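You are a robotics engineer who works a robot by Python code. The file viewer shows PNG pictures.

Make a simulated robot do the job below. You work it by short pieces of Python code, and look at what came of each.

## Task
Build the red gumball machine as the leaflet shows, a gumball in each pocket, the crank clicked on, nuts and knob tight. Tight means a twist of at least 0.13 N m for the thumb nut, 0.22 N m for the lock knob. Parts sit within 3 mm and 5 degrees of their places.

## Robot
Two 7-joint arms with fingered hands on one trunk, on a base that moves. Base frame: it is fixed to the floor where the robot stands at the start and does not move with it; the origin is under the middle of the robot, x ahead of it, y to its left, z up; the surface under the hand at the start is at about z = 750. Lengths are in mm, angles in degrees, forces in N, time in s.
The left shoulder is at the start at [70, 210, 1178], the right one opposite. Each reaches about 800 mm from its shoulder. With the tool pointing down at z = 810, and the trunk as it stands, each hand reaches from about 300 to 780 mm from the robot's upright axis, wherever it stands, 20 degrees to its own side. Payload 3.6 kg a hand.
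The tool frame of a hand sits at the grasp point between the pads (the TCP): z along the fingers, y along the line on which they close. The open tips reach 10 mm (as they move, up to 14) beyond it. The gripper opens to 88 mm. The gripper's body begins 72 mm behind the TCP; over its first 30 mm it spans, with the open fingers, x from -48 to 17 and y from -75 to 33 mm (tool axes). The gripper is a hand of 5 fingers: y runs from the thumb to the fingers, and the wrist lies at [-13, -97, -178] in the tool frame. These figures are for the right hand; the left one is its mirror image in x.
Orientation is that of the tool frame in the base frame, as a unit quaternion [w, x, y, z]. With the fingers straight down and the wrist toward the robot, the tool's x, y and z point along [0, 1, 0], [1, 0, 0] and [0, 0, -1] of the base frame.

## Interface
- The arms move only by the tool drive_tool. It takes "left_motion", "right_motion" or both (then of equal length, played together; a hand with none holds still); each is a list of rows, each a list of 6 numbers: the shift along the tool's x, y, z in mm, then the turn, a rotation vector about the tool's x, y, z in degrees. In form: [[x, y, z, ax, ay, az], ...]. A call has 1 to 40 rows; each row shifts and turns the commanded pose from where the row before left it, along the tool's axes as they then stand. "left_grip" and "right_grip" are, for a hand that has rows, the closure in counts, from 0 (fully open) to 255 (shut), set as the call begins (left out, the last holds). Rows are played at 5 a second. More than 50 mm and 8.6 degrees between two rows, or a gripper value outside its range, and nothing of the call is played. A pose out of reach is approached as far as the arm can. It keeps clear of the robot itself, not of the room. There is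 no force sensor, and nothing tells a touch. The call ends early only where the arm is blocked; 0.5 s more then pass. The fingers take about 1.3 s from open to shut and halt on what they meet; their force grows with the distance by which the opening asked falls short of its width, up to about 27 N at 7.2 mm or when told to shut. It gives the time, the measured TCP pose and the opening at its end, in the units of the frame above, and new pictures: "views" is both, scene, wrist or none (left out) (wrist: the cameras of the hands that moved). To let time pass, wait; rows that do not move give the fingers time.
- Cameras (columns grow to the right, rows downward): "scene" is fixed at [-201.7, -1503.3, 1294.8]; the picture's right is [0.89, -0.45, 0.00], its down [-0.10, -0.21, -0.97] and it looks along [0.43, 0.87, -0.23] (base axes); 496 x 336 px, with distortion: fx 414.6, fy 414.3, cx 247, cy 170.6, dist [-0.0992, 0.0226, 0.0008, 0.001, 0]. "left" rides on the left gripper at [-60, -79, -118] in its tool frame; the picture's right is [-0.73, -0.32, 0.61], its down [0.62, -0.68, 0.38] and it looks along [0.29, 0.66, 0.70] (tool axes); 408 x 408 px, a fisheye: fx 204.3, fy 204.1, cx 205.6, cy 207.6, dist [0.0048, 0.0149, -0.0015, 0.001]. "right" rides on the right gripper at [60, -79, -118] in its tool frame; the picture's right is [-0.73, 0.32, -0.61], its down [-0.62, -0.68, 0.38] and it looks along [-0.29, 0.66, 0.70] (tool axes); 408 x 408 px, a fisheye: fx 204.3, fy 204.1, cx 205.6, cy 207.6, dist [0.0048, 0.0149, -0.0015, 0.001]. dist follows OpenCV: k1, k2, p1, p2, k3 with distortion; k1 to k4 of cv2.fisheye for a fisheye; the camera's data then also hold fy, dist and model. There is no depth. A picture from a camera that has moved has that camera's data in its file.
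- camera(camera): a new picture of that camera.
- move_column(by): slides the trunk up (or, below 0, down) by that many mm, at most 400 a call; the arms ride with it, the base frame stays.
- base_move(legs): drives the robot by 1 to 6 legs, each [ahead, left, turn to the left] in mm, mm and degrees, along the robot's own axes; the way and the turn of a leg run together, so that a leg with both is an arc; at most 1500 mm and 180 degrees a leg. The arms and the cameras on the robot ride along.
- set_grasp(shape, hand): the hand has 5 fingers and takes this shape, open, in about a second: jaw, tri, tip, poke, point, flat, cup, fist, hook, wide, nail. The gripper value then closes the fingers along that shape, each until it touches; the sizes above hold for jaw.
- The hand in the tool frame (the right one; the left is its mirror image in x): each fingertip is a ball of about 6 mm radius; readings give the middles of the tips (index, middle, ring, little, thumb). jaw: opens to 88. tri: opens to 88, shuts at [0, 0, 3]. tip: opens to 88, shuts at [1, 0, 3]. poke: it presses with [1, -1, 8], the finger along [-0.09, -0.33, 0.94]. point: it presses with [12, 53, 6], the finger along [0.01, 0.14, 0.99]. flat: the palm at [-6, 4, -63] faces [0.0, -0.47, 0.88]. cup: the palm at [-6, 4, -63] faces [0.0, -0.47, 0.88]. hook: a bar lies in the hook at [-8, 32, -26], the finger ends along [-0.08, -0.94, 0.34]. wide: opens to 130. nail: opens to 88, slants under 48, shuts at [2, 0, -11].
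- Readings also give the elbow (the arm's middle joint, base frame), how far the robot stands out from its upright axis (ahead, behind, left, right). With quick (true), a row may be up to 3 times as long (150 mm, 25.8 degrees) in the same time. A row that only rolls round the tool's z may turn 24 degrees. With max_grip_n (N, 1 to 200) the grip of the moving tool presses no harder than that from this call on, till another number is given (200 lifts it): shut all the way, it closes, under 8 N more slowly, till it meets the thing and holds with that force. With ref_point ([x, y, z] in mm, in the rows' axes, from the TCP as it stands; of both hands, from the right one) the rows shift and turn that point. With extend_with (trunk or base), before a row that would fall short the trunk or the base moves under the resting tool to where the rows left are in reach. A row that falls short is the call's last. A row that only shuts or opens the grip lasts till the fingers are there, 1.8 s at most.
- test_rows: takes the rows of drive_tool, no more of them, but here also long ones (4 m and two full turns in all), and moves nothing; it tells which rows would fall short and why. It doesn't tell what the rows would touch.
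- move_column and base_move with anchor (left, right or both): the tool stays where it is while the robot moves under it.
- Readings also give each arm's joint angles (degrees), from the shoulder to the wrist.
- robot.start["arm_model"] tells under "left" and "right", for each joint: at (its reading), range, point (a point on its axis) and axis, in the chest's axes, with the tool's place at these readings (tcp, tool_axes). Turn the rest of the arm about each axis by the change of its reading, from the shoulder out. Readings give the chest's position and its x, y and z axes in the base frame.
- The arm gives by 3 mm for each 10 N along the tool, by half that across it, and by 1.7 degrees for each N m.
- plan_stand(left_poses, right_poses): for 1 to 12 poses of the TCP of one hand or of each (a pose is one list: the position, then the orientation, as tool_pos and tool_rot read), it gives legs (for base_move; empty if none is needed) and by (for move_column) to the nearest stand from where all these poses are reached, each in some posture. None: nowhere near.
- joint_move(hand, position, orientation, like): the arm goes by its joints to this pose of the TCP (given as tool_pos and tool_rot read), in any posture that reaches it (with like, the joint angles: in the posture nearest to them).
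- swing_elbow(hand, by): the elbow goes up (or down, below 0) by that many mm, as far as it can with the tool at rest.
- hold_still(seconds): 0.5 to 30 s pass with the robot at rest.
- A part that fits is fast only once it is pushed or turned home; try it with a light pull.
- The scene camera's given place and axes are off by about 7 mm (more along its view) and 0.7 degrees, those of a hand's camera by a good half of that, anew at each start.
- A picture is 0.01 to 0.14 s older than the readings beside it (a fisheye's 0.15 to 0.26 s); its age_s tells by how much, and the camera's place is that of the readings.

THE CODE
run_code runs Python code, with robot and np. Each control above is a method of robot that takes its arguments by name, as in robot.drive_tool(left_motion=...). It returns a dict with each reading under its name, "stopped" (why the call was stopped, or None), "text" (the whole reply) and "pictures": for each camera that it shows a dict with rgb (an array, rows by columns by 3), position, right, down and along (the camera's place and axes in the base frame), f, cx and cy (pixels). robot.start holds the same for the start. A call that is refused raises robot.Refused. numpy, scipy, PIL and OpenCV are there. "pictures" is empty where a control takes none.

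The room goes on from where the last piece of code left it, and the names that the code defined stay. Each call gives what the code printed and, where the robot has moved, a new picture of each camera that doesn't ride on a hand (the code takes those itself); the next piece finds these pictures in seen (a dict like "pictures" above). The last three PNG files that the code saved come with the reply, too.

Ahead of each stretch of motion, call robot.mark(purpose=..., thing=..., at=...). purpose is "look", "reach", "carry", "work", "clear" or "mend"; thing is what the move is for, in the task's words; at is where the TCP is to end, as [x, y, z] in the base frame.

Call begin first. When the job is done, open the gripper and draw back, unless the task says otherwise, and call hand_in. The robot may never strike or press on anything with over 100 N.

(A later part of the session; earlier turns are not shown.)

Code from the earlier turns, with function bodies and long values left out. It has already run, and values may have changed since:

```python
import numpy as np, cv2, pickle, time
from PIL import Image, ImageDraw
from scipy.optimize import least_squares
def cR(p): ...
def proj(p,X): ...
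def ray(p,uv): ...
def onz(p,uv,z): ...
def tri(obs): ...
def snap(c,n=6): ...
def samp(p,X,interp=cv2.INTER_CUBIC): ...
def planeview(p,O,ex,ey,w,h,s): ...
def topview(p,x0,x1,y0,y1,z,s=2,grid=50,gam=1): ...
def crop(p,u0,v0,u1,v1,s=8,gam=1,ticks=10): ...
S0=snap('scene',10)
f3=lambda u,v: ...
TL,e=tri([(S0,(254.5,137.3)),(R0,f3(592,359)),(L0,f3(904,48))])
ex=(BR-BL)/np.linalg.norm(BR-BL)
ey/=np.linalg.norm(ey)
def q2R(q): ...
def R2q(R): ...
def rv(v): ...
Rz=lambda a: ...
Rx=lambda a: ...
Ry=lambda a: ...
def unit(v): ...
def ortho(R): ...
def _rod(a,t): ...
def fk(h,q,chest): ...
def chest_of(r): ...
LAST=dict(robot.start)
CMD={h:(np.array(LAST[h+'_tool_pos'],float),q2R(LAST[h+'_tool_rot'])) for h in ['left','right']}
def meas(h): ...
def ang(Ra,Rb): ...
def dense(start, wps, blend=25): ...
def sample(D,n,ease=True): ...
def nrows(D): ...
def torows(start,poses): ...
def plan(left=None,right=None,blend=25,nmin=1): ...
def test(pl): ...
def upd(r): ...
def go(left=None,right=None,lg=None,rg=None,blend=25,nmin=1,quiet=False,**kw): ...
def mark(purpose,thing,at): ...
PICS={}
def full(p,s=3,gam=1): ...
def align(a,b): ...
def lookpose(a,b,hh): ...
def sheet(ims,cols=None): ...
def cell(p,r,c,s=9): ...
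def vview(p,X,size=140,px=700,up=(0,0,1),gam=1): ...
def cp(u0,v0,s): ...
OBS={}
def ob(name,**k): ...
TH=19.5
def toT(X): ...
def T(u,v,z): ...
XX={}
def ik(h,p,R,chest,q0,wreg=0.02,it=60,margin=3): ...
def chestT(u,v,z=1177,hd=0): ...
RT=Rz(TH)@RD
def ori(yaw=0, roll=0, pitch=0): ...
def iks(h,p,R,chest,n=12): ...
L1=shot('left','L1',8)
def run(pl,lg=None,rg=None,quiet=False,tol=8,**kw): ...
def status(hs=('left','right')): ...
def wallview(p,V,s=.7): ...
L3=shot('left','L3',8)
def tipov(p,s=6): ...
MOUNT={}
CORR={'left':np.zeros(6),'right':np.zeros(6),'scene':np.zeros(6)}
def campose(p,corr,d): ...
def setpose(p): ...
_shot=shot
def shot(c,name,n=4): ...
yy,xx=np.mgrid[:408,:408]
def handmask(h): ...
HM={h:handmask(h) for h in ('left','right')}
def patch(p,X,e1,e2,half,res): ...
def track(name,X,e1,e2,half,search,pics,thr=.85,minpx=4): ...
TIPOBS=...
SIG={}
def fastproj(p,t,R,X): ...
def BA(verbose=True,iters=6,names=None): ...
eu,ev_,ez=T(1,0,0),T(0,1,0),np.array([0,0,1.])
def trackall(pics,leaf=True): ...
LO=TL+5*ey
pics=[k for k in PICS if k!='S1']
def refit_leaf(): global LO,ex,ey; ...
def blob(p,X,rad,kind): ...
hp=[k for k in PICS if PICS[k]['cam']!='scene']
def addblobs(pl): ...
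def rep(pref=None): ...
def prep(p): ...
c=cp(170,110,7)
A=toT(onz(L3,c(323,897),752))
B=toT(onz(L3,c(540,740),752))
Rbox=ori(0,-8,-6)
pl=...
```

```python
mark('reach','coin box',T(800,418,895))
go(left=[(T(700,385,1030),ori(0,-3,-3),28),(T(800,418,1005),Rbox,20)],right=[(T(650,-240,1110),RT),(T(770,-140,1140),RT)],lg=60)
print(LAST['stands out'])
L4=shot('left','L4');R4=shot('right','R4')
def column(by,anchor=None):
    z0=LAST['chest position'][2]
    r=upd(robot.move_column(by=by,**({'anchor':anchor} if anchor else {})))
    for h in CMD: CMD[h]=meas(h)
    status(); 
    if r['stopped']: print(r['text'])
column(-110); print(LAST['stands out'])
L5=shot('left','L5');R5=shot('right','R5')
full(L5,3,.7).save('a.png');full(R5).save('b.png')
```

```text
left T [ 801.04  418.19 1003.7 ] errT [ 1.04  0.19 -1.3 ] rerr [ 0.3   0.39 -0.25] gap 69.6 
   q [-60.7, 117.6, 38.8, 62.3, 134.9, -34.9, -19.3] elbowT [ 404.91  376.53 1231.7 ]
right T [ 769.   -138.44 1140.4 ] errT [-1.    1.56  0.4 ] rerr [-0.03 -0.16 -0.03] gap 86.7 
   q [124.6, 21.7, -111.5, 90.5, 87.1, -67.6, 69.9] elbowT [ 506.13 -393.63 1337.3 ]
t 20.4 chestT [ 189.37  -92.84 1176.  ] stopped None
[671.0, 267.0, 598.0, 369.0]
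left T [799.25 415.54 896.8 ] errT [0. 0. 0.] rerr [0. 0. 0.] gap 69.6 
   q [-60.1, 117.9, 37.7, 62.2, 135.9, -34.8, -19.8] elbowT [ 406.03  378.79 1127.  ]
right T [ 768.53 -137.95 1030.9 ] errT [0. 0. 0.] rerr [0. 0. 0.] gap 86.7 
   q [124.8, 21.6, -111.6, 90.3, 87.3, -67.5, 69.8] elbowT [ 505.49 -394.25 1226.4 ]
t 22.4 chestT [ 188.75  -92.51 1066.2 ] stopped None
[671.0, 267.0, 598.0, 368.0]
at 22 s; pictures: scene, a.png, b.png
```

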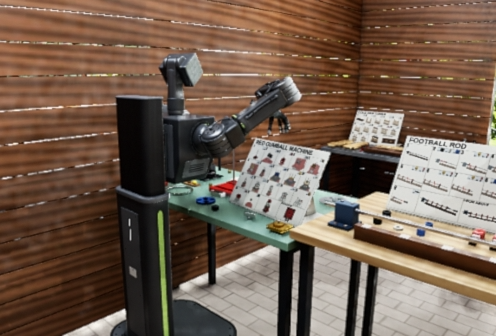

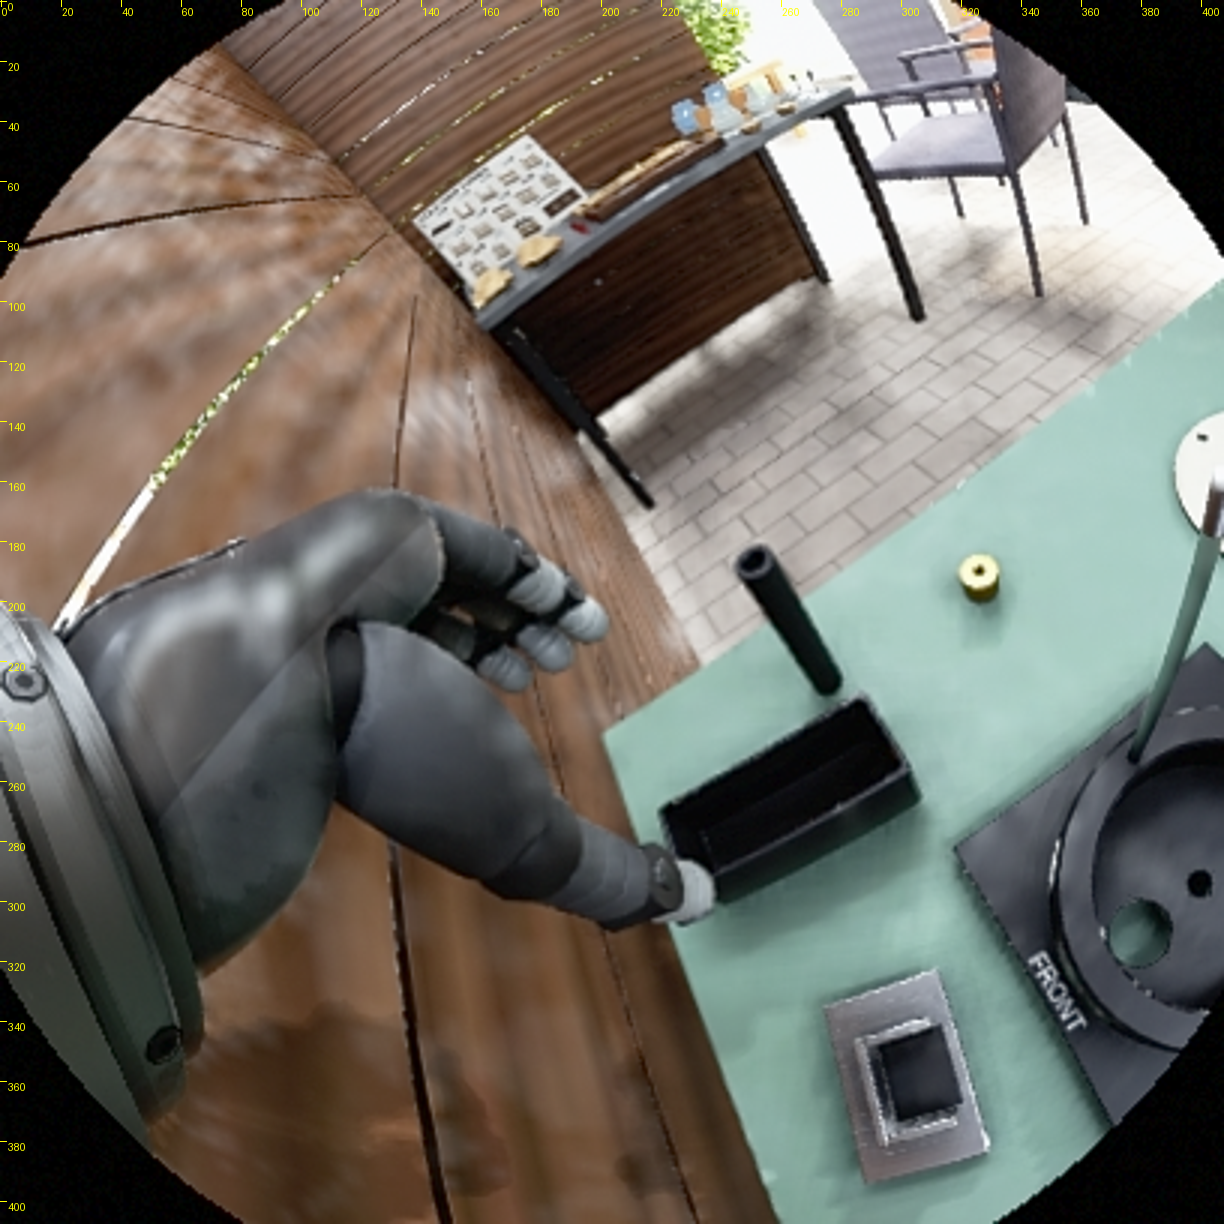

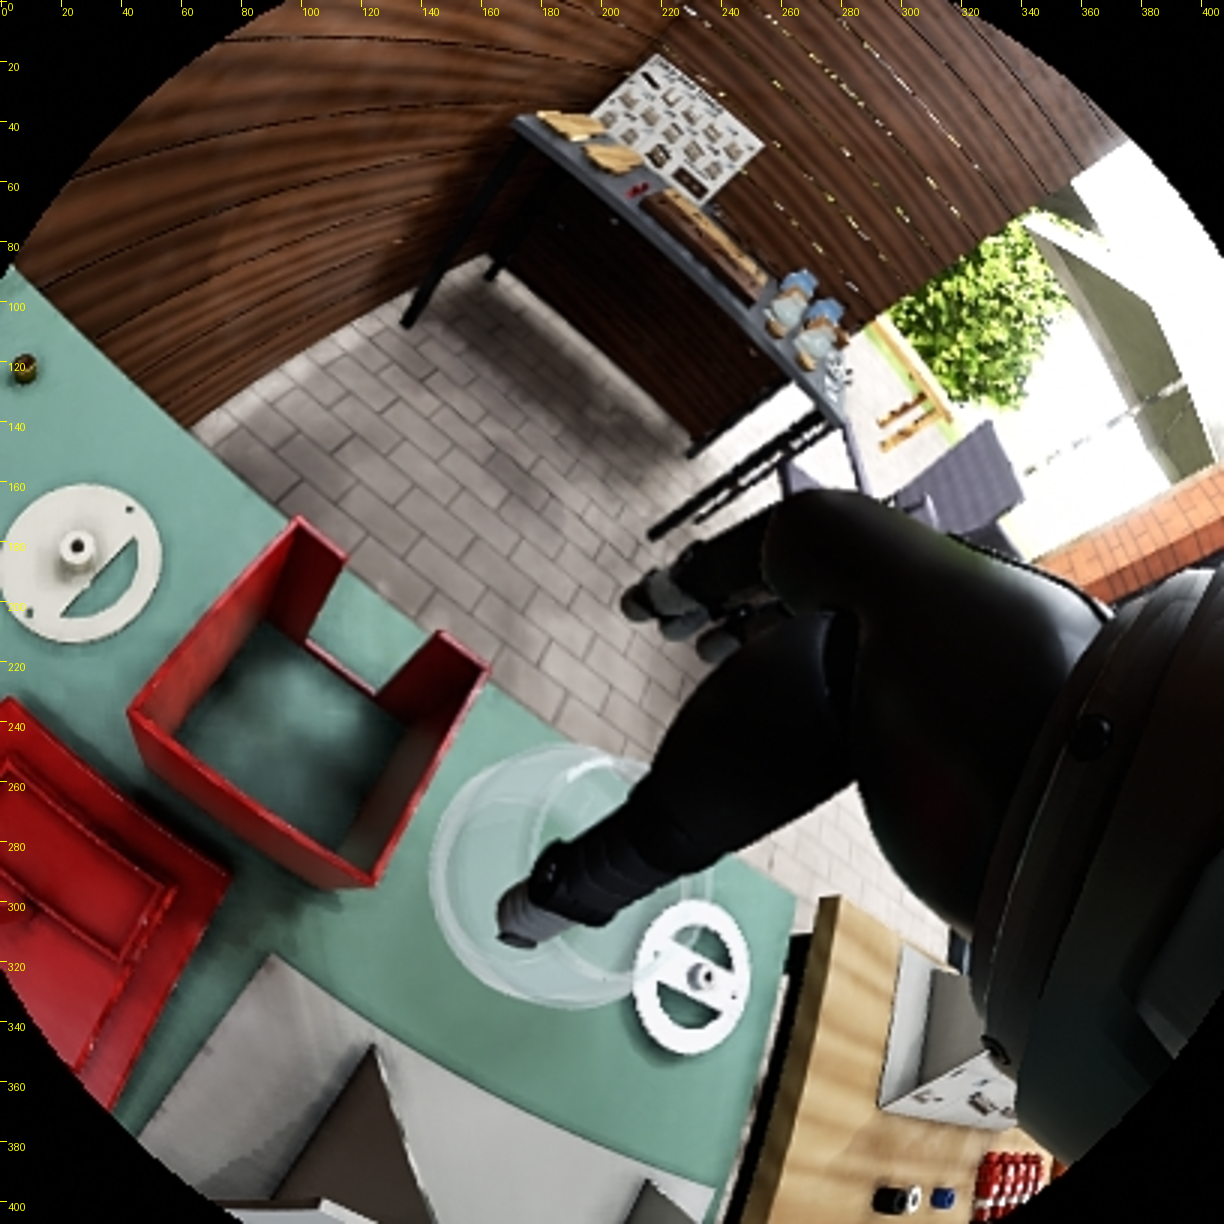

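```python
from scipy.ndimage import map_coordinates
def seg(a,b,n=12,m=.08): t=np.linspace(m,1-m,n)[:,None]; return np.asarray(a,float)*(1-t)+np.asarray(b,float)*t
def frameT(u,v,z,yaw=0,rx=0,ry=0): return T(u,v,z),Rz(TH)@rv([rx,ry,0])@Rz(yaw)
def W(F,X): return np.asarray(X,float)@F[1].T+F[0]
def boxedges(F,lo,hi,p,mode='sil',n=12):
    c=F[1].T@(p['position']-F[0]); lo=np.array(lo,float);hi=np.array(hi,float); out=[]
    for ax in range(3):
        a,b=[i for i in range(3) if i!=ax]
        for sa in (0,1):
            for sb in (0,1):
                fa=c[a]>hi[a] if sa else c[a]<lo[a]; fb=c[b]>hi[b] if sb else c[b]<lo[b]
                if (mode=='sil' and fa!=fb) or (mode=='vis' and (fa or fb)) or mode=='all':
                    A=lo.copy();A[a]=(lo,hi)[sa][a];A[b]=(lo,hi)[sb][b];B=A.copy();B[ax]=hi[ax]; out.append(W(F,seg(A,B,n)))
    return out
def rect(F,x0,x1,y0,y1,z,n=12):
    c=[(x0,y0,z),(x1,y0,z),(x1,y1,z),(x0,y1,z)]; return [W(F,seg(c[i],c[(i+1)%4],n)) for i in range(4)]
def circ(F,r,z,a0=0,a1=360,n=36,c=(0,0)):
    a=np.radians(np.linspace(a0,a1,n,endpoint=(a1-a0<360))); return W(F,np.stack([c[0]+r*np.cos(a),c[1]+r*np.sin(a),np.full(n,z)],1))
def cylsil(F,r,z0,z1,p,c=(0,0),n=10,caps=(True,True)):
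    q=F[1].T@(p['position']-F[0])-[c[0],c[1],0]; d=np.hypot(q[0],q[1]); az=np.degrees(np.arctan2(q[1],q[0])); out=[]
    if d<=r*1.001: return [circ(F,r,z1 if q[2]>z1 else z0,c=c)]
    h=np.degrees(np.arccos(r/d))
    for s in (-1,1):
        a=np.radians(az+s*h); out.append(W(F,seg([c[0]+r*np.cos(a),c[1]+r*np.sin(a),z0],[c[0]+r*np.cos(a),c[1]+r*np.sin(a),z1],n)))
    if caps[0]: out.append(circ(F,r,z0,az-h+5,az+h-5,14,c) if q[2]>z0 else circ(F,r,z0,az+h+5,az+360-h-5,14,c))
    if caps[1]: out.append(circ(F,r,z1,az+h+5,az+360-h-5,14,c) if q[2]>z1 else circ(F,r,z1,az-h+5,az+h-5,14,c))
    return out
def efit(model,x0,views,sig=None,ranges=(4,2.5,1.5,1.2),mask=True,verbose=True,thr=5,gam=.7,es=.5):
    x=np.array(x0,float); x0=x.copy(); sig=np.array(sig if sig is not None else [20]*len(x),float); views=[PICS[v] if isinstance(v,str) else v for v in views]
    for rg in ranges:
        data=[]
        for p in views:
            img=255*(p['rgb']/255.)**gam; E=model(x,p)
            if not E: continue
            UV=[proj(p,e) for e in E]; tg=np.vstack([np.gradient(u,axis=0) for u in UV]); uv=np.vstack(UV); nn=np.stack([-tg[:,1],tg[:,0]],1); nn/=np.linalg.norm(nn,axis=1)[:,None]+1e-9
            s=np.arange(-rg-.75,rg+.76,.25); Q=uv[:,None]+s[None,:,None]*nn[:,None]; tt=np.stack([nn[:,1],-nn[:,0]],1)[:,None]
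            prof=sum(np.stack([map_coordinates(img[...,ch],[(Q+k*tt)[...,1],(Q+k*tt)[...,0]],order=1,mode='nearest') for ch in range(3)],-1) for k in (-.7,0,.7))/3
            g=np.linalg.norm(prof[:,4:]-prof[:,:-4],axis=2); sg=s[2:-2]
            ismax=np.zeros_like(g,bool); ismax[:,1:-1]=(g[:,1:-1]>=g[:,2:])&(g[:,1:-1]>=g[:,:-2])
            sc=g*ismax*np.exp(-.5*(sg/(rg*.9))**2); k=sc.argmax(1); I=np.arange(len(k)); off=np.zeros(len(k))
            for i in I:
                a,b=max(k[i]-3,0),min(k[i]+4,len(sg)); w=np.clip(g[i,a:b]-.6*g[i,k[i]],0,None); off[i]=(w*sg[a:b]).sum()/(w.sum()+1e-9)
            H,Wd=img.shape[:2]; ok=(sc[I,k]>thr)&(uv[:,0]>3)&(uv[:,1]>3)&(uv[:,0]<Wd-4)&(uv[:,1]<H-4)
            iu=np.clip(uv,0,[Wd-1,H-1]).astype(int)
            if p['cam']!='scene':
                ok&=np.hypot(uv[:,0]-205.6,uv[:,1]-207.6)<238
                if mask and 'mask' not in p: ok&=HM[p['cam']][iu[:,1],iu[:,0]]==0
            if 'mask' in p: ok&=p['mask'][iu[:,1],iu[:,0]]==0
            data.append((p,uv+off[:,None]*nn,nn,ok,np.clip(g[I,k]/30,.3,1)))
        def res(x,split=False):
            out=[]
            for p,tgt,nn,ok,w in data:
                E=model(x,p); uv=proj(p,np.vstack(E))
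                out.append((((uv-tgt)*nn).sum(1)*w)[ok]/es if len(uv)==len(tgt) else np.full(ok.sum(),3.))
            return out if split else np.concatenate(out)
        def f(x):
            r=res(x); return np.r_[np.sign(r)*np.sqrt(np.log1p(r*r)),(x-x0)/sig]
        sol=least_squares(f,x,diff_step=None,x_scale=np.minimum(sig,1),max_nfev=25); x=sol.x
    if verbose:
        sd=np.sqrt(np.diag(np.linalg.inv(sol.jac.T@sol.jac))); print('x',x,'\n sd',sd,'\n',{d[0]['name']:(len(r),round(float(np.median(np.abs(r))*es),2)) for d,r in zip(data,res(x,True)) if len(r)})
    return x
def over(p,E,X=None,size=None,px=600,gam=.7,up=None,col=(0,255,255),dots=True):
    p=PICS[p] if isinstance(p,str) else p
    A=np.vstack(E) if len(E) else None
    X=(A.min(0)+A.max(0))/2 if X is None else np.asarray(X,float)
    d=unit(X-p['position']); up=up if up is not None else (ez if abs(d[2])<.8 else eu); e1=unit(np.cross(d,up)); e2=np.cross(d,e1); D=np.linalg.norm(X-p['position'])
    pr=lambda Y:np.stack([(Y-p['position'])@e1,(Y-p['position'])@e2],-1)*D/((Y-p['position'])@d)[...,None]
    size=size or 2.3*np.abs(pr(A)).max()
    im=Image.fromarray(vview(p,X,size,px,up,gam)); dr=ImageDraw.Draw(im)
    for e in E:
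        q=(pr(np.asarray(e,float))/size+.5)*px
        if dots:
            for a in q: dr.ellipse([a[0]-1,a[1]-1,a[0]+1,a[1]+1],fill=col)
        else: dr.line([tuple(a) for a in q],fill=col)
    dr.text((4,4),p['name'],fill=(255,255,0))
    global LASTV
    LASTV[p['name']]=lambda x,y:proj(p,X+((x+0.)/px-.5)*size*e1+((y+0.)/px-.5)*size*e2)
    return im
LASTV={}
def show(model,x,views,cols=3,fn='a.png',**k): sheet([over(v,model(x,PICS[v]),**k) for v in views],cols).save(fn)
new=['L4','R4','L5','R5']; addblobs(new)
XX['nut2h']=T(860,272,767)
for n in ['L2','L3','L4','L5']:
    uv=blob(PICS[n],XX['nut2h'],5.5,'dark')
    if uv is not None: OBS.setdefault('nut2h',{})[n]=uv
pics=[k for k in PICS if k not in('S1','R2')]
for o in OBS.values(): o.pop('R2',None)
print(trackall(pics)); BA(5); rep('wh');rep('nut')
def mbox(x,p): return boxedges(frameT(x[0],x[1],x[2],x[3]),[-x[4]/2,-x[5]/2,0],[x[4]/2,x[5]/2,x[6]],p)
xbox=efit(mbox,[814,404,752,-1.5,36,97,38],['L1','L2','L3','L4','L5'],[10,10,5,5,5,5,5])
show(mbox,xbox,['L1','L3','L4','L5'],2)
```

```text
558
left [-0.38  1.52  6.58 -0.09 -0.02 -0.01] +- [0.76 0.88 0.9  0.11 0.1  0.08]
right [ 0.96 -3.77 -3.79 -0.15  0.13  0.17] +- [0.66 0.86 0.95 0.09 0.11 0.08]
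scene [ 2.17 -0.12  2.73  0.03 -0.37 -1.01] +- [6.84 6.94 6.82 0.18 0.16 0.34]
R5 36 med 0.12 [ 0.45  0.36  0.11  0.02 -0.01 -0.02]
S0 3 med 0.20 [0. 0. 0. 0. 0. 0.]
lf0 40 med 0.07 [ 1.53 -0.29 -0.29  0.04  0.01 -0.14]
lf1 33 med 0.05 [-0.04  0.71 -0.05  0.02 -0.01 -0.03]
lf2 15 med 0.07 [-1.07 -0.13 -0.53 -0.03  0.02  0.01]
wh_hole [795.7  114.42 773.02] {'R0': 0.2, 'L0': 0.2, 'L1': 0.2, 'R1': 0.1, 'L2': 0.3, 'L3': 0.2, 'R3': 0.6, 'R4': 0.0, 'R5': 0.1}
wh_h1 [845.55 117.11 757.71] {'R0': 0.3, 'L0': 0.5, 'L1': 0.3, 'R1': 0.3, 'L2': 0.4, 'L3': 0.0, 'R3': 0.8, 'L4': 0.2, 'R4': 0.0, 'L5': 0.1, 'R5': 0.2}
wh_h2 [746.13 111.95 758.5 ] {'R0': 0.2, 'L0': 0.4, 'L1': 0.3, 'L2': 0.3, 'L3': 0.2, 'R3': 0.9, 'R4': 0.2, 'R5': 0.2}
nut2 [859.02 271.32 763.38] {'R0': 0.3, 'L0': 0.3}
nut1 [600.49 135.14 768.22] {'L0': 0.2, 'R0': 0.1, 'L1': 0.1, 'L2': 0.2, 'L3': 0.1}
nut2h [863.39 273.48 765.55] {'L2': 4.1, 'L3': 0.2, 'L4': 0.2, 'L5': 0.2}
x [816.12 403.15 752.4   -2.95  39.05  97.    37.61] 
 sd [0.29 0.12 0.58 0.24 0.46 0.26 0.77] 
 {'L1': (72, 0.19), 'L2': (72, 0.17), 'L3': (38, 0.23), 'L4': (69, 0.16), 'L5': (44, 0.36)}
at 22 s; pictures: a.png
```

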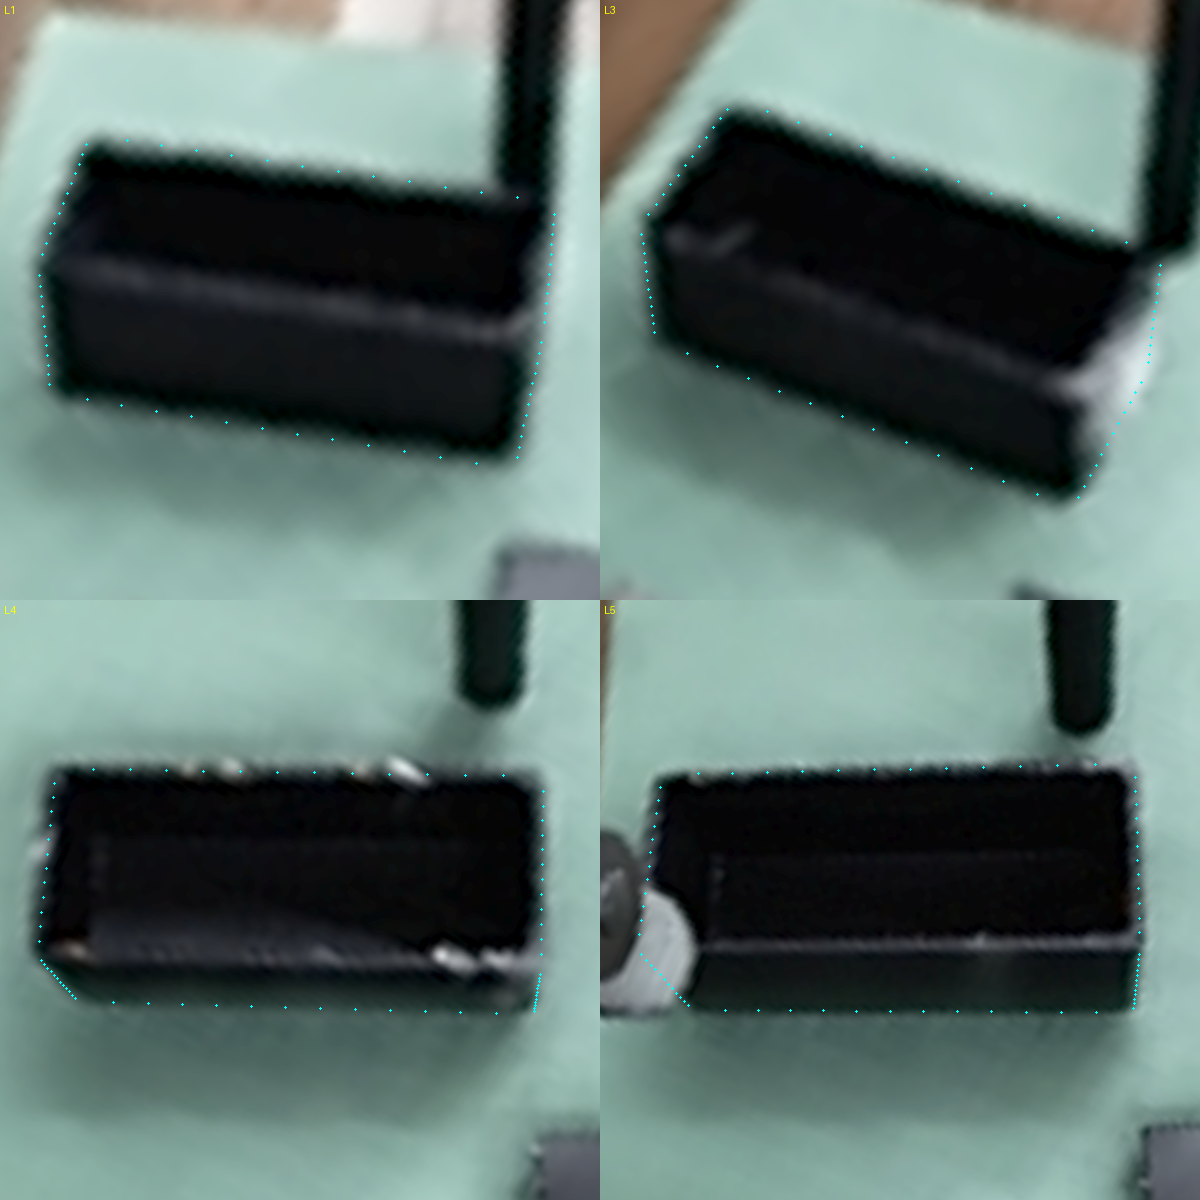

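```python
OBS['nut2h'].pop('L2')
def mbase(x,p):
    F=frameT(x[0],x[1],x[2],x[3]); a=x[4]/2;b=x[6]/2
    E=boxedges(F,[-a,-a,0],[a,a,x[5]],p,'sil')
    E+=cylsil(F,x[8],x[5]+60,x[9]-40,p,n=30,caps=(False,False))
    return E
bv=['L0','R0','L1','R1','R3','R4','R5','L2']
xbase=efit(mbase,[620,-7,752,-1,165,24,118,8,4.5,355],bv,[10,10,3,5,5,5,1,1,2,1])
show(lambda x,p:mbase(x,p)[:-2],xbase,['L0','R0','R1','R4','R5','L1'],3)
def mbody(x,p):
    F=frameT(x[0],x[1],x[2],x[3]); a=x[4]/2;b=x[5]/2;h=x[6];w=x[7];s=x[8]/2
    E=boxedges(F,[-a,-b,0],[a,b,h],p,'sil')
    E=[e for e in E if not(abs(((e-F[0])@F[1])[:,0]-a).max()<.01 and abs(((e-F[0])@F[1])[:,2]-h).max()<.01)]
    E+=[W(F,seg([a,s,h],[a,b,h],5)),W(F,seg([a,-s,h],[a,-b,h],5))]
    c=F[1].T@(p['position']-F[0])
    for sg in (1,-1): E.append(W(F,seg([a if sg*c[1]<s else a-w,sg*s,h*.55],[a if sg*c[1]<s else a-w,sg*s,h])))
    return E
xbody=efit(mbody,[798,-73,752,3,130,130,122,4,62],['L0','R0','L1','L2','R4','R5'],[10,10,3,5,5,5,5,1,5])
show(mbody,xbody,['L0','R0','L1','L2','R4','R5'],3,'b.png')
```

```text
x [620.24  -6.66 758.13   1.6  165.25  17.69 118.     8.     3.95 355.01] 
 sd [0.09 0.07 0.45 0.12 0.2  0.61 1.   1.   0.07 1.  ] 
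 {'L0': (131, 0.31), 'R0': (131, 0.2), 'L1': (44, 0.21), 'R1': (103, 0.21), 'R3': (24, 0.76), 'R4': (53, 0.63), 'R5': (22, 0.24), 'L2': (31, 0.51)}
x [793.22 -71.47 755.46   0.75 131.99 129.5  119.55   3.86  61.13] 
 sd [0.16 0.1  0.32 0.09 0.31 0.26 0.42 0.57 0.28] 
 {'L0': (90, 0.3), 'R0': (90, 0.19), 'L1': (78, 0.21), 'L2': (64, 0.15), 'R4': (88, 0.23), 'R5': (94, 0.24)}
at 22 s; pictures: a.png, b.png
```

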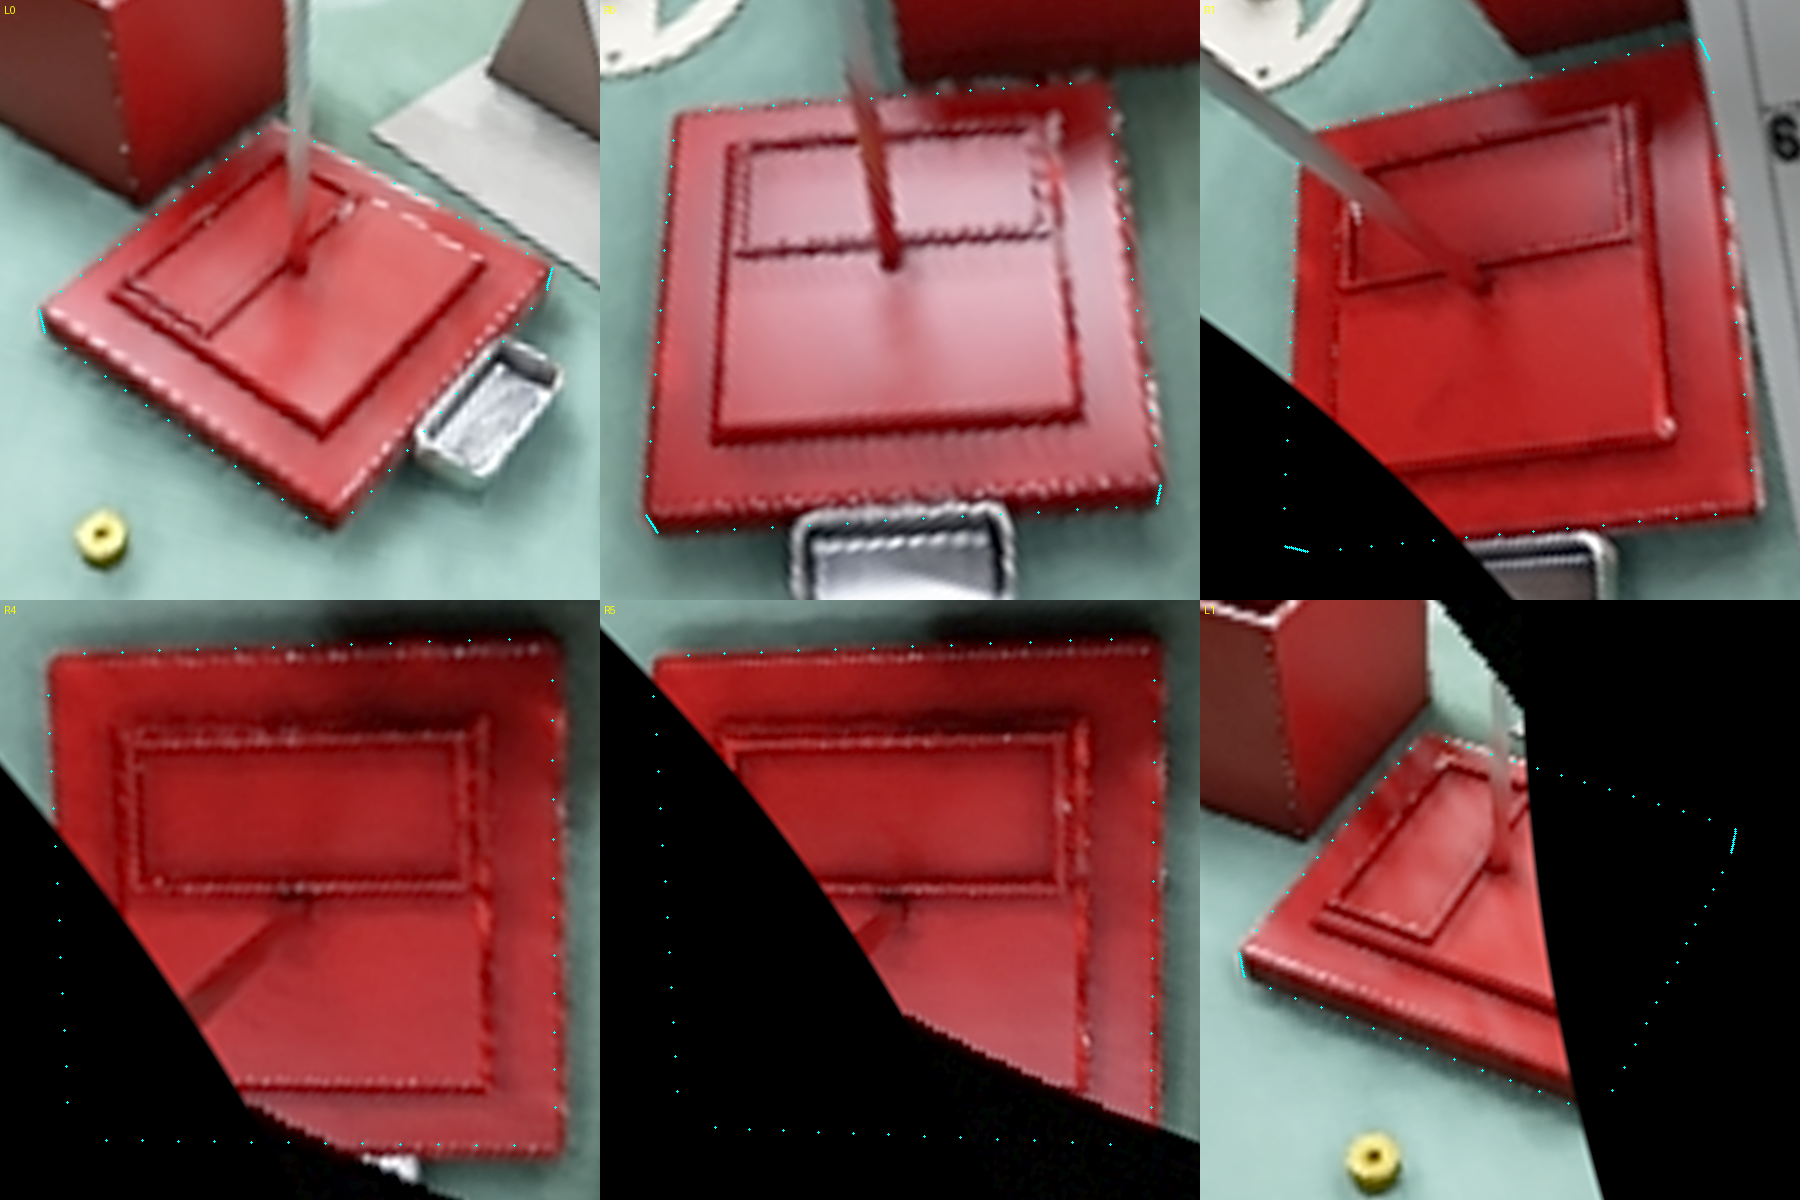

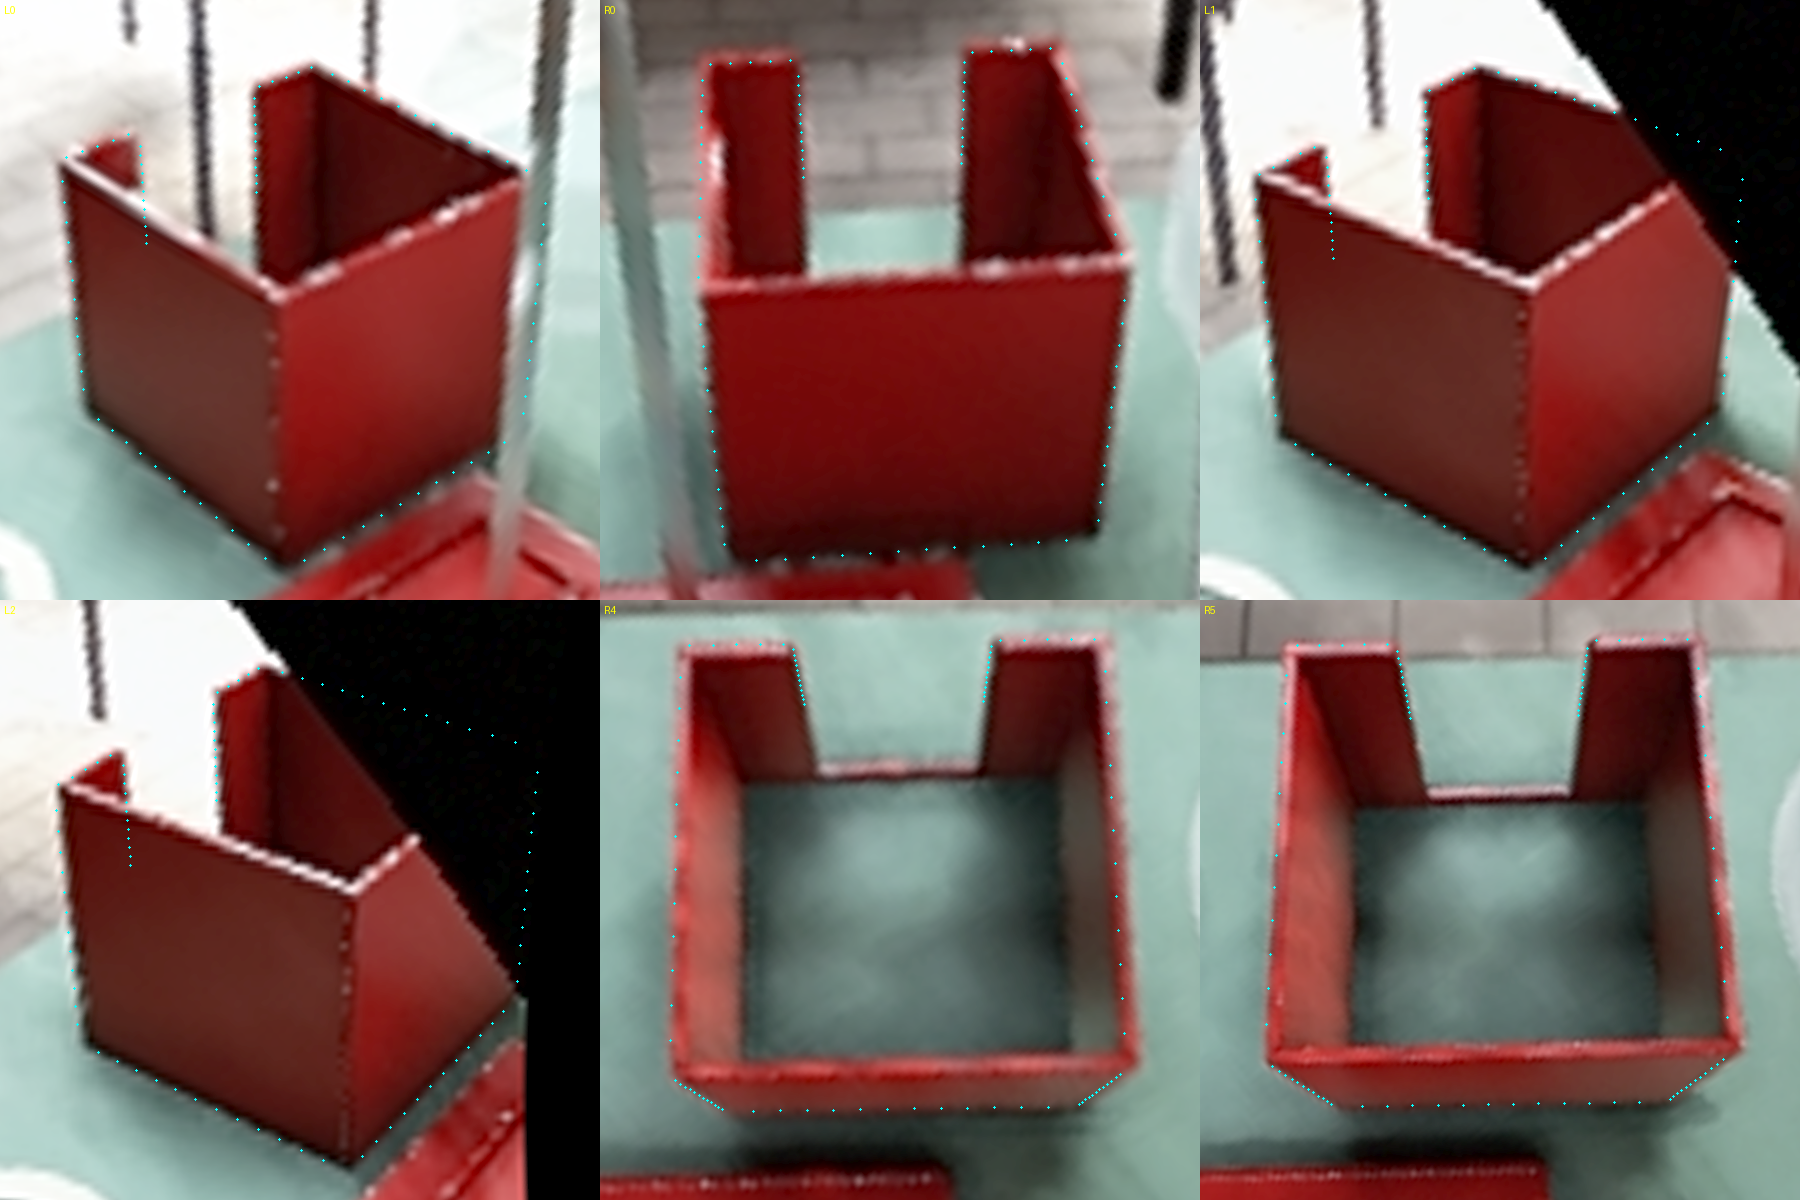

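```python
Fb=frameT(*xbox[:4]); Rbox=ori(xbox[3],-8,-6); pg=W(Fb,[0,25,27])
mark('reach','coin box',pg)
r=upd(robot.set_grasp(shape='tri',hand='left')); print(LAST['left_fingertips'],LAST['left_finger_gap'],LAST['t'])
test(plan(left=[(pg+[0,0,45],Rbox),(pg,Rbox,12)]))
```

```text
[[-7.6, 49.2, 2.2], [6.6, 49.0, 3.9], [21.0, -6.1, -43.6], [30.3, -8.1, -46.6], [0.2, -50.1, 1.1]] 87.5 23.4
7 rows: left hand would fall short: row 2, 3, 4, 5, 6 (row 2: joint 1, 5 at its end (1 is at the shoulder); short by 16.0 mm and 1.0 degrees; another posture of the arm reaches the last pose; with extend_with the robot looks for a place from which the rows are in reach)
left fingertips at the last pose, as now bent (base frame): [[676.0, 686.0, 782.0], [672.0, 699.0, 778.0], [609.0, 700.0, 816.0], [604.0, 709.0, 819.0], [580.0, 663.0, 771.0]]
at 23 s; pictures: scene
```

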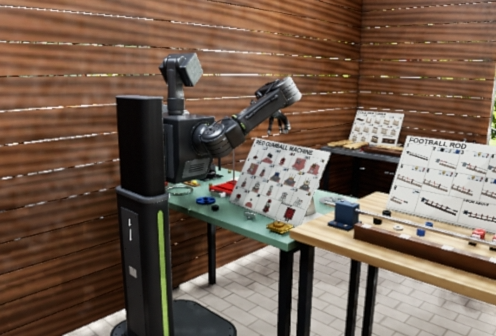

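```python
def ony(p,uv,y):
    v=ray(p,uv); return p['position']+v*((y-p['position'][1])/v[1])
print('chest box',[ony(S0,f3(*q),-140) for q in [(300,468),(430,458),(450,385),(295,258)]],'column',[ony(S0,f3(*q),-60) for q in [(265,590),(190,590)]])
q0=np.array(LAST['left_joint angles'])
for du in (0,20,40,60,80):
    print(du,[(dz,round(ik('left',pg,Rbox,chestT(188+du,-93,1066+dz),q0,it=150,margin=2)[1])) for dz in (0,-30,-60,-90)])
print([ (np.round(q),np.round(toT(e))) for q,e in iks('left',pg,Rbox,chestT(188,-93,1066),14)])
```

```text
chest box [array([ -58.17, -140.  , 1035.44]), array([  82.04, -140.  , 1036.21]), array([ 107.3 , -140.  , 1116.57]), array([ -51.04, -140.  , 1256.82])] column [array([-97.79, -60.  , 881.4 ]), array([-178.51,  -60.  ,  890.58])]
0 [(0, 48), (-30, 34), (-60, 22), (-90, 11)]
20 [(0, 37), (-30, 23), (-60, 10), (-90, 0)]
40 [(0, 26), (-30, 12), (-60, 0), (-90, 0)]
60 [(0, 15), (-30, 1), (-60, 0), (-90, 0)]
80 [(0, 5), (-30, 0), (-60, 0), (-90, 0)]
[(array([ 52.,  33.,  19.,  38.,  37., -69., -41.]), array([472., 291., 935.])), (array([ 93.,  27., 143.,  38., -88., -52., -80.]), array([ 521.,  273., 1057.])), (array([ 57.,  26.,  41.,  38.,  16., -72., -49.]), array([491., 269., 940.])), (array([ 75.,  19.,  90.,  38., -34., -69., -69.]), array([527., 242., 992.])), (array([ 55.,  49., -32.,  38.,  81., -54., -32.]), array([445., 337., 964.])), (array([ 52.,  36.,  11.,  38.,  45., -67., -39.]), array([466., 301., 937.])), (array([ 51.,  41.,  -3.,  38.,  58., -63., -35.]), array([456., 315., 943.])), (array([ 93.,  28., 144.,  38.,  91.,  52., 100.]), array([ 521.,  273., 1058.])), (array([  52.,   45.,  -16.,   38., -111.,   59.,  147.]), array([449., 326., 952.])), (array([ 52.,  36.,  12.,  38.,  44., -67., -39.]), array([467., 299.,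 937.])), (array([ 54.,  48., -29.,  38.,  79., -55., -32.]), array([445., 335., 962.]))]
at 23 s; pictures: none, as the robot has not moved
```

```python
def base(legs,anchor=None):
    r=upd(robot.base_move(legs=legs,**({'anchor':anchor} if anchor else {})))
    for h in CMD: CMD[h]=meas(h)
    status(); print(LAST['stands out'],LAST['robot x, y, heading'])
    if r['stopped']: print(r['text'])
base([[25,0,0]])
go(left=[(pg+[0,0,108],Rbox,12)],lg=70)
column(-85,'right'); print(LAST['stands out'])
L6=shot('left','L6')
x=efit(mbox,xbox,['L6'],[3,3,.01,2,.01,.01,.01]); print(toT(pg))
full(L6,3,.7).save('a.png')
```

```text
left T [825.39 416.25 893.3 ] errT [0. 0. 0.] rerr [0. 0. 0.] gap 83.2 
   q [-60.3, 118.0, 37.8, 62.1, 136.0, -34.8, -19.8] elbowT [ 430.23  382.1  1123.6 ]
right T [ 795.28 -138.2  1028.7 ] errT [0. 0. 0.] rerr [0. 0. 0.] gap 86.7 
   q [124.7, 21.5, -111.6, 90.2, 87.3, -67.5, 69.7] elbowT [ 530.45 -392.37 1226.8 ]
t 24.6 chestT [ 215.21  -92.97 1065.9 ] stopped None
[676.0, 267.0, 598.0, 368.0] [231.6, -16.7, 19.4]
left T [816.76 428.43 888.8 ] errT [-0.65  0.32  1.4 ] rerr [-0.18  0.07  0.24] gap 64.6 
   q [-63.4, 116.0, 41.8, 59.6, 139.1, -37.6, -27.3] elbowT [ 427.05  383.02 1115.2 ]
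t 25.6 chestT [ 213.96  -92.   1065.1 ] stopped None
left T [817.06 429.28 804.9 ] errT [0. 0. 0.] rerr [0. 0. 0.] gap 65.1 
   q [-63.5, 116.2, 41.7, 59.3, 139.5, -37.6, -27.5] elbowT [ 427.63  383.45 1031.7 ]
right T [ 794.43 -138.21 1030.2 ] errT [0. 0. 0.] rerr [0. 0. 0.] gap 86.7 
   q [129.7, 19.2, -106.6, 79.9, 95.1, -74.8, 59.8] elbowT [ 516.21 -382.24 1164.3 ]
t 27.8 chestT [213.17 -92.14 983.  ] stopped None
[663.0, 267.0, 619.0, 356.0]
x [816.95 403.84 752.4   -2.56  39.05  97.    37.61] 
 sd [0.23 0.13 0.01 0.5  0.01 0.01 0.01] 
 {'L6': (40, 0.78)}
[817.41 428.11 779.4 ]
at 28 s; pictures: scene, a.png
```

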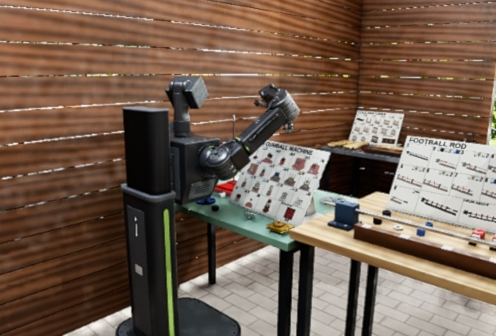

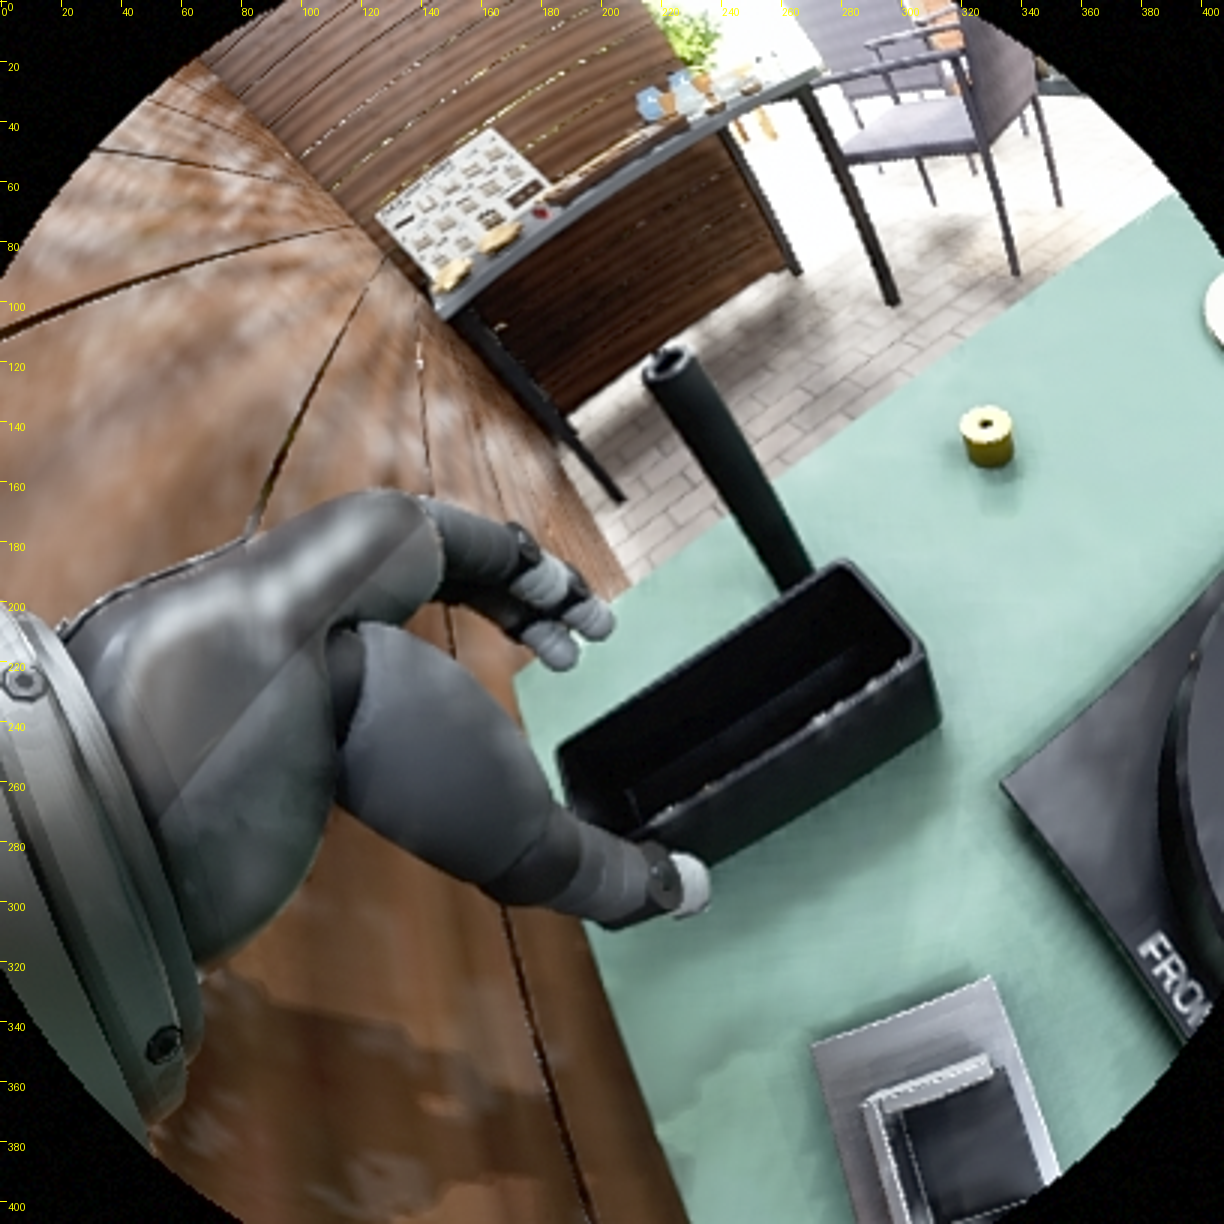

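```python
wl=np.array([toT(XX[k]) for k in OBS if k.startswith('#wall') and len(OBS[k])>=3]); print(wl)
test(plan(left=[(T(817.5,426,795),Rbox,8)]))
```

```text
[]
2 rows: every row is in reach
left fingertips at the last pose, as now bent (base frame): [[667.0, 678.0, 796.0], [663.0, 691.0, 793.0], [610.0, 696.0, 837.0], [606.0, 706.0, 841.0], [592.0, 662.0, 787.0]]
at 28 s; pictures: scene
```

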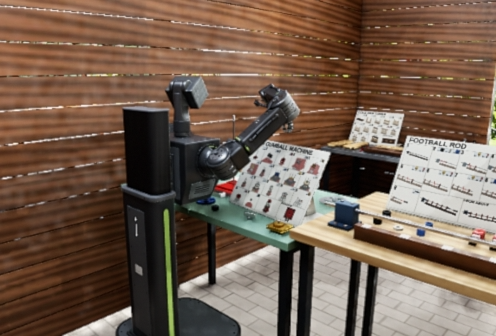

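```python
def grip(h,val,fn=None,n=1):
    kw={h+'_motion':[[0]*6]*n,h+'_grip':int(val)}
    if fn: kw['max_grip_n']=fn
    r=upd(robot.drive_tool(**kw)); print(h,'gap',LAST[h+'_finger_gap'],LAST[h+'_fingertips'],'T',toT(meas(h)[0]),'t',LAST['t'],r['stopped'])
go(left=[(T(817.5,426.5,797),Rbox,8)])
column(-17,'right')
grip('left',255,14)
L7=shot('left','L7')
mark('carry','coin box',T(650,16,812))
column(70,'right')
L8=shot('left','L8')
sheet([crop(L7,150,150,350,350,4,.6),crop(L8,150,150,350,350,4,.6)]).save('a.png')
```

```text
left T [817.81 425.09 796.6 ] errT [ 0.31 -1.41 -0.4 ] rerr [ 0.52  0.07 -0.23] gap 65.1 
   q [-64.4, 116.3, 41.7, 59.9, 139.4, -36.4, -27.8] elbowT [ 426.87  383.72 1026.7 ]
t 28.7 chestT [213.14 -92.24 983.  ] stopped None
left T [816.14 425.79 778.7 ] errT [0. 0. 0.] rerr [0. 0. 0.] gap 65.1 
   q [-64.1, 116.2, 41.8, 60.1, 138.9, -36.6, -27.4] elbowT [ 428.55  381.85 1008.  ]
right T [ 794.42 -138.53 1030.  ] errT [0. 0. 0.] rerr [0. 0. 0.] gap 86.7 
   q [130.8, 18.3, -105.9, 76.9, 96.8, -76.4, 57.4] elbowT [ 513.81 -377.36 1152.2 ]
t 29.7 chestT [213.43 -93.19 963.5 ] stopped None
left gap 34.4 [[-6.9, 20.4, 3.7], [7.5, 20.1, 2.4], [20.7, -5.5, -48.7], [29.8, -6.7, -54.8], [-0.3, -28.3, 2.5]] T [816.18 425.88 778.2 ] t 31.6 None
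left T [816.91 426.15 848.3 ] errT [0. 0. 0.] rerr [0. 0. 0.] gap 31.6 
   q [-64.7, 116.1, 42.5, 60.0, 138.5, -36.6, -27.4] elbowT [ 427.6   381.87 1076.5 ]
right T [ 793.43 -137.75 1028.5 ] errT [0. 0. 0.] rerr [0. 0. 0.] gap 86.7 
   q [126.8, 21.0, -109.9, 87.1, 90.5, -69.9, 66.2] elbowT [ 520.71 -389.03 1204.2 ]
t 33.4 chestT [ 213.78  -93.1  1034.5 ] stopped None
at 33 s; pictures: scene, a.png
```

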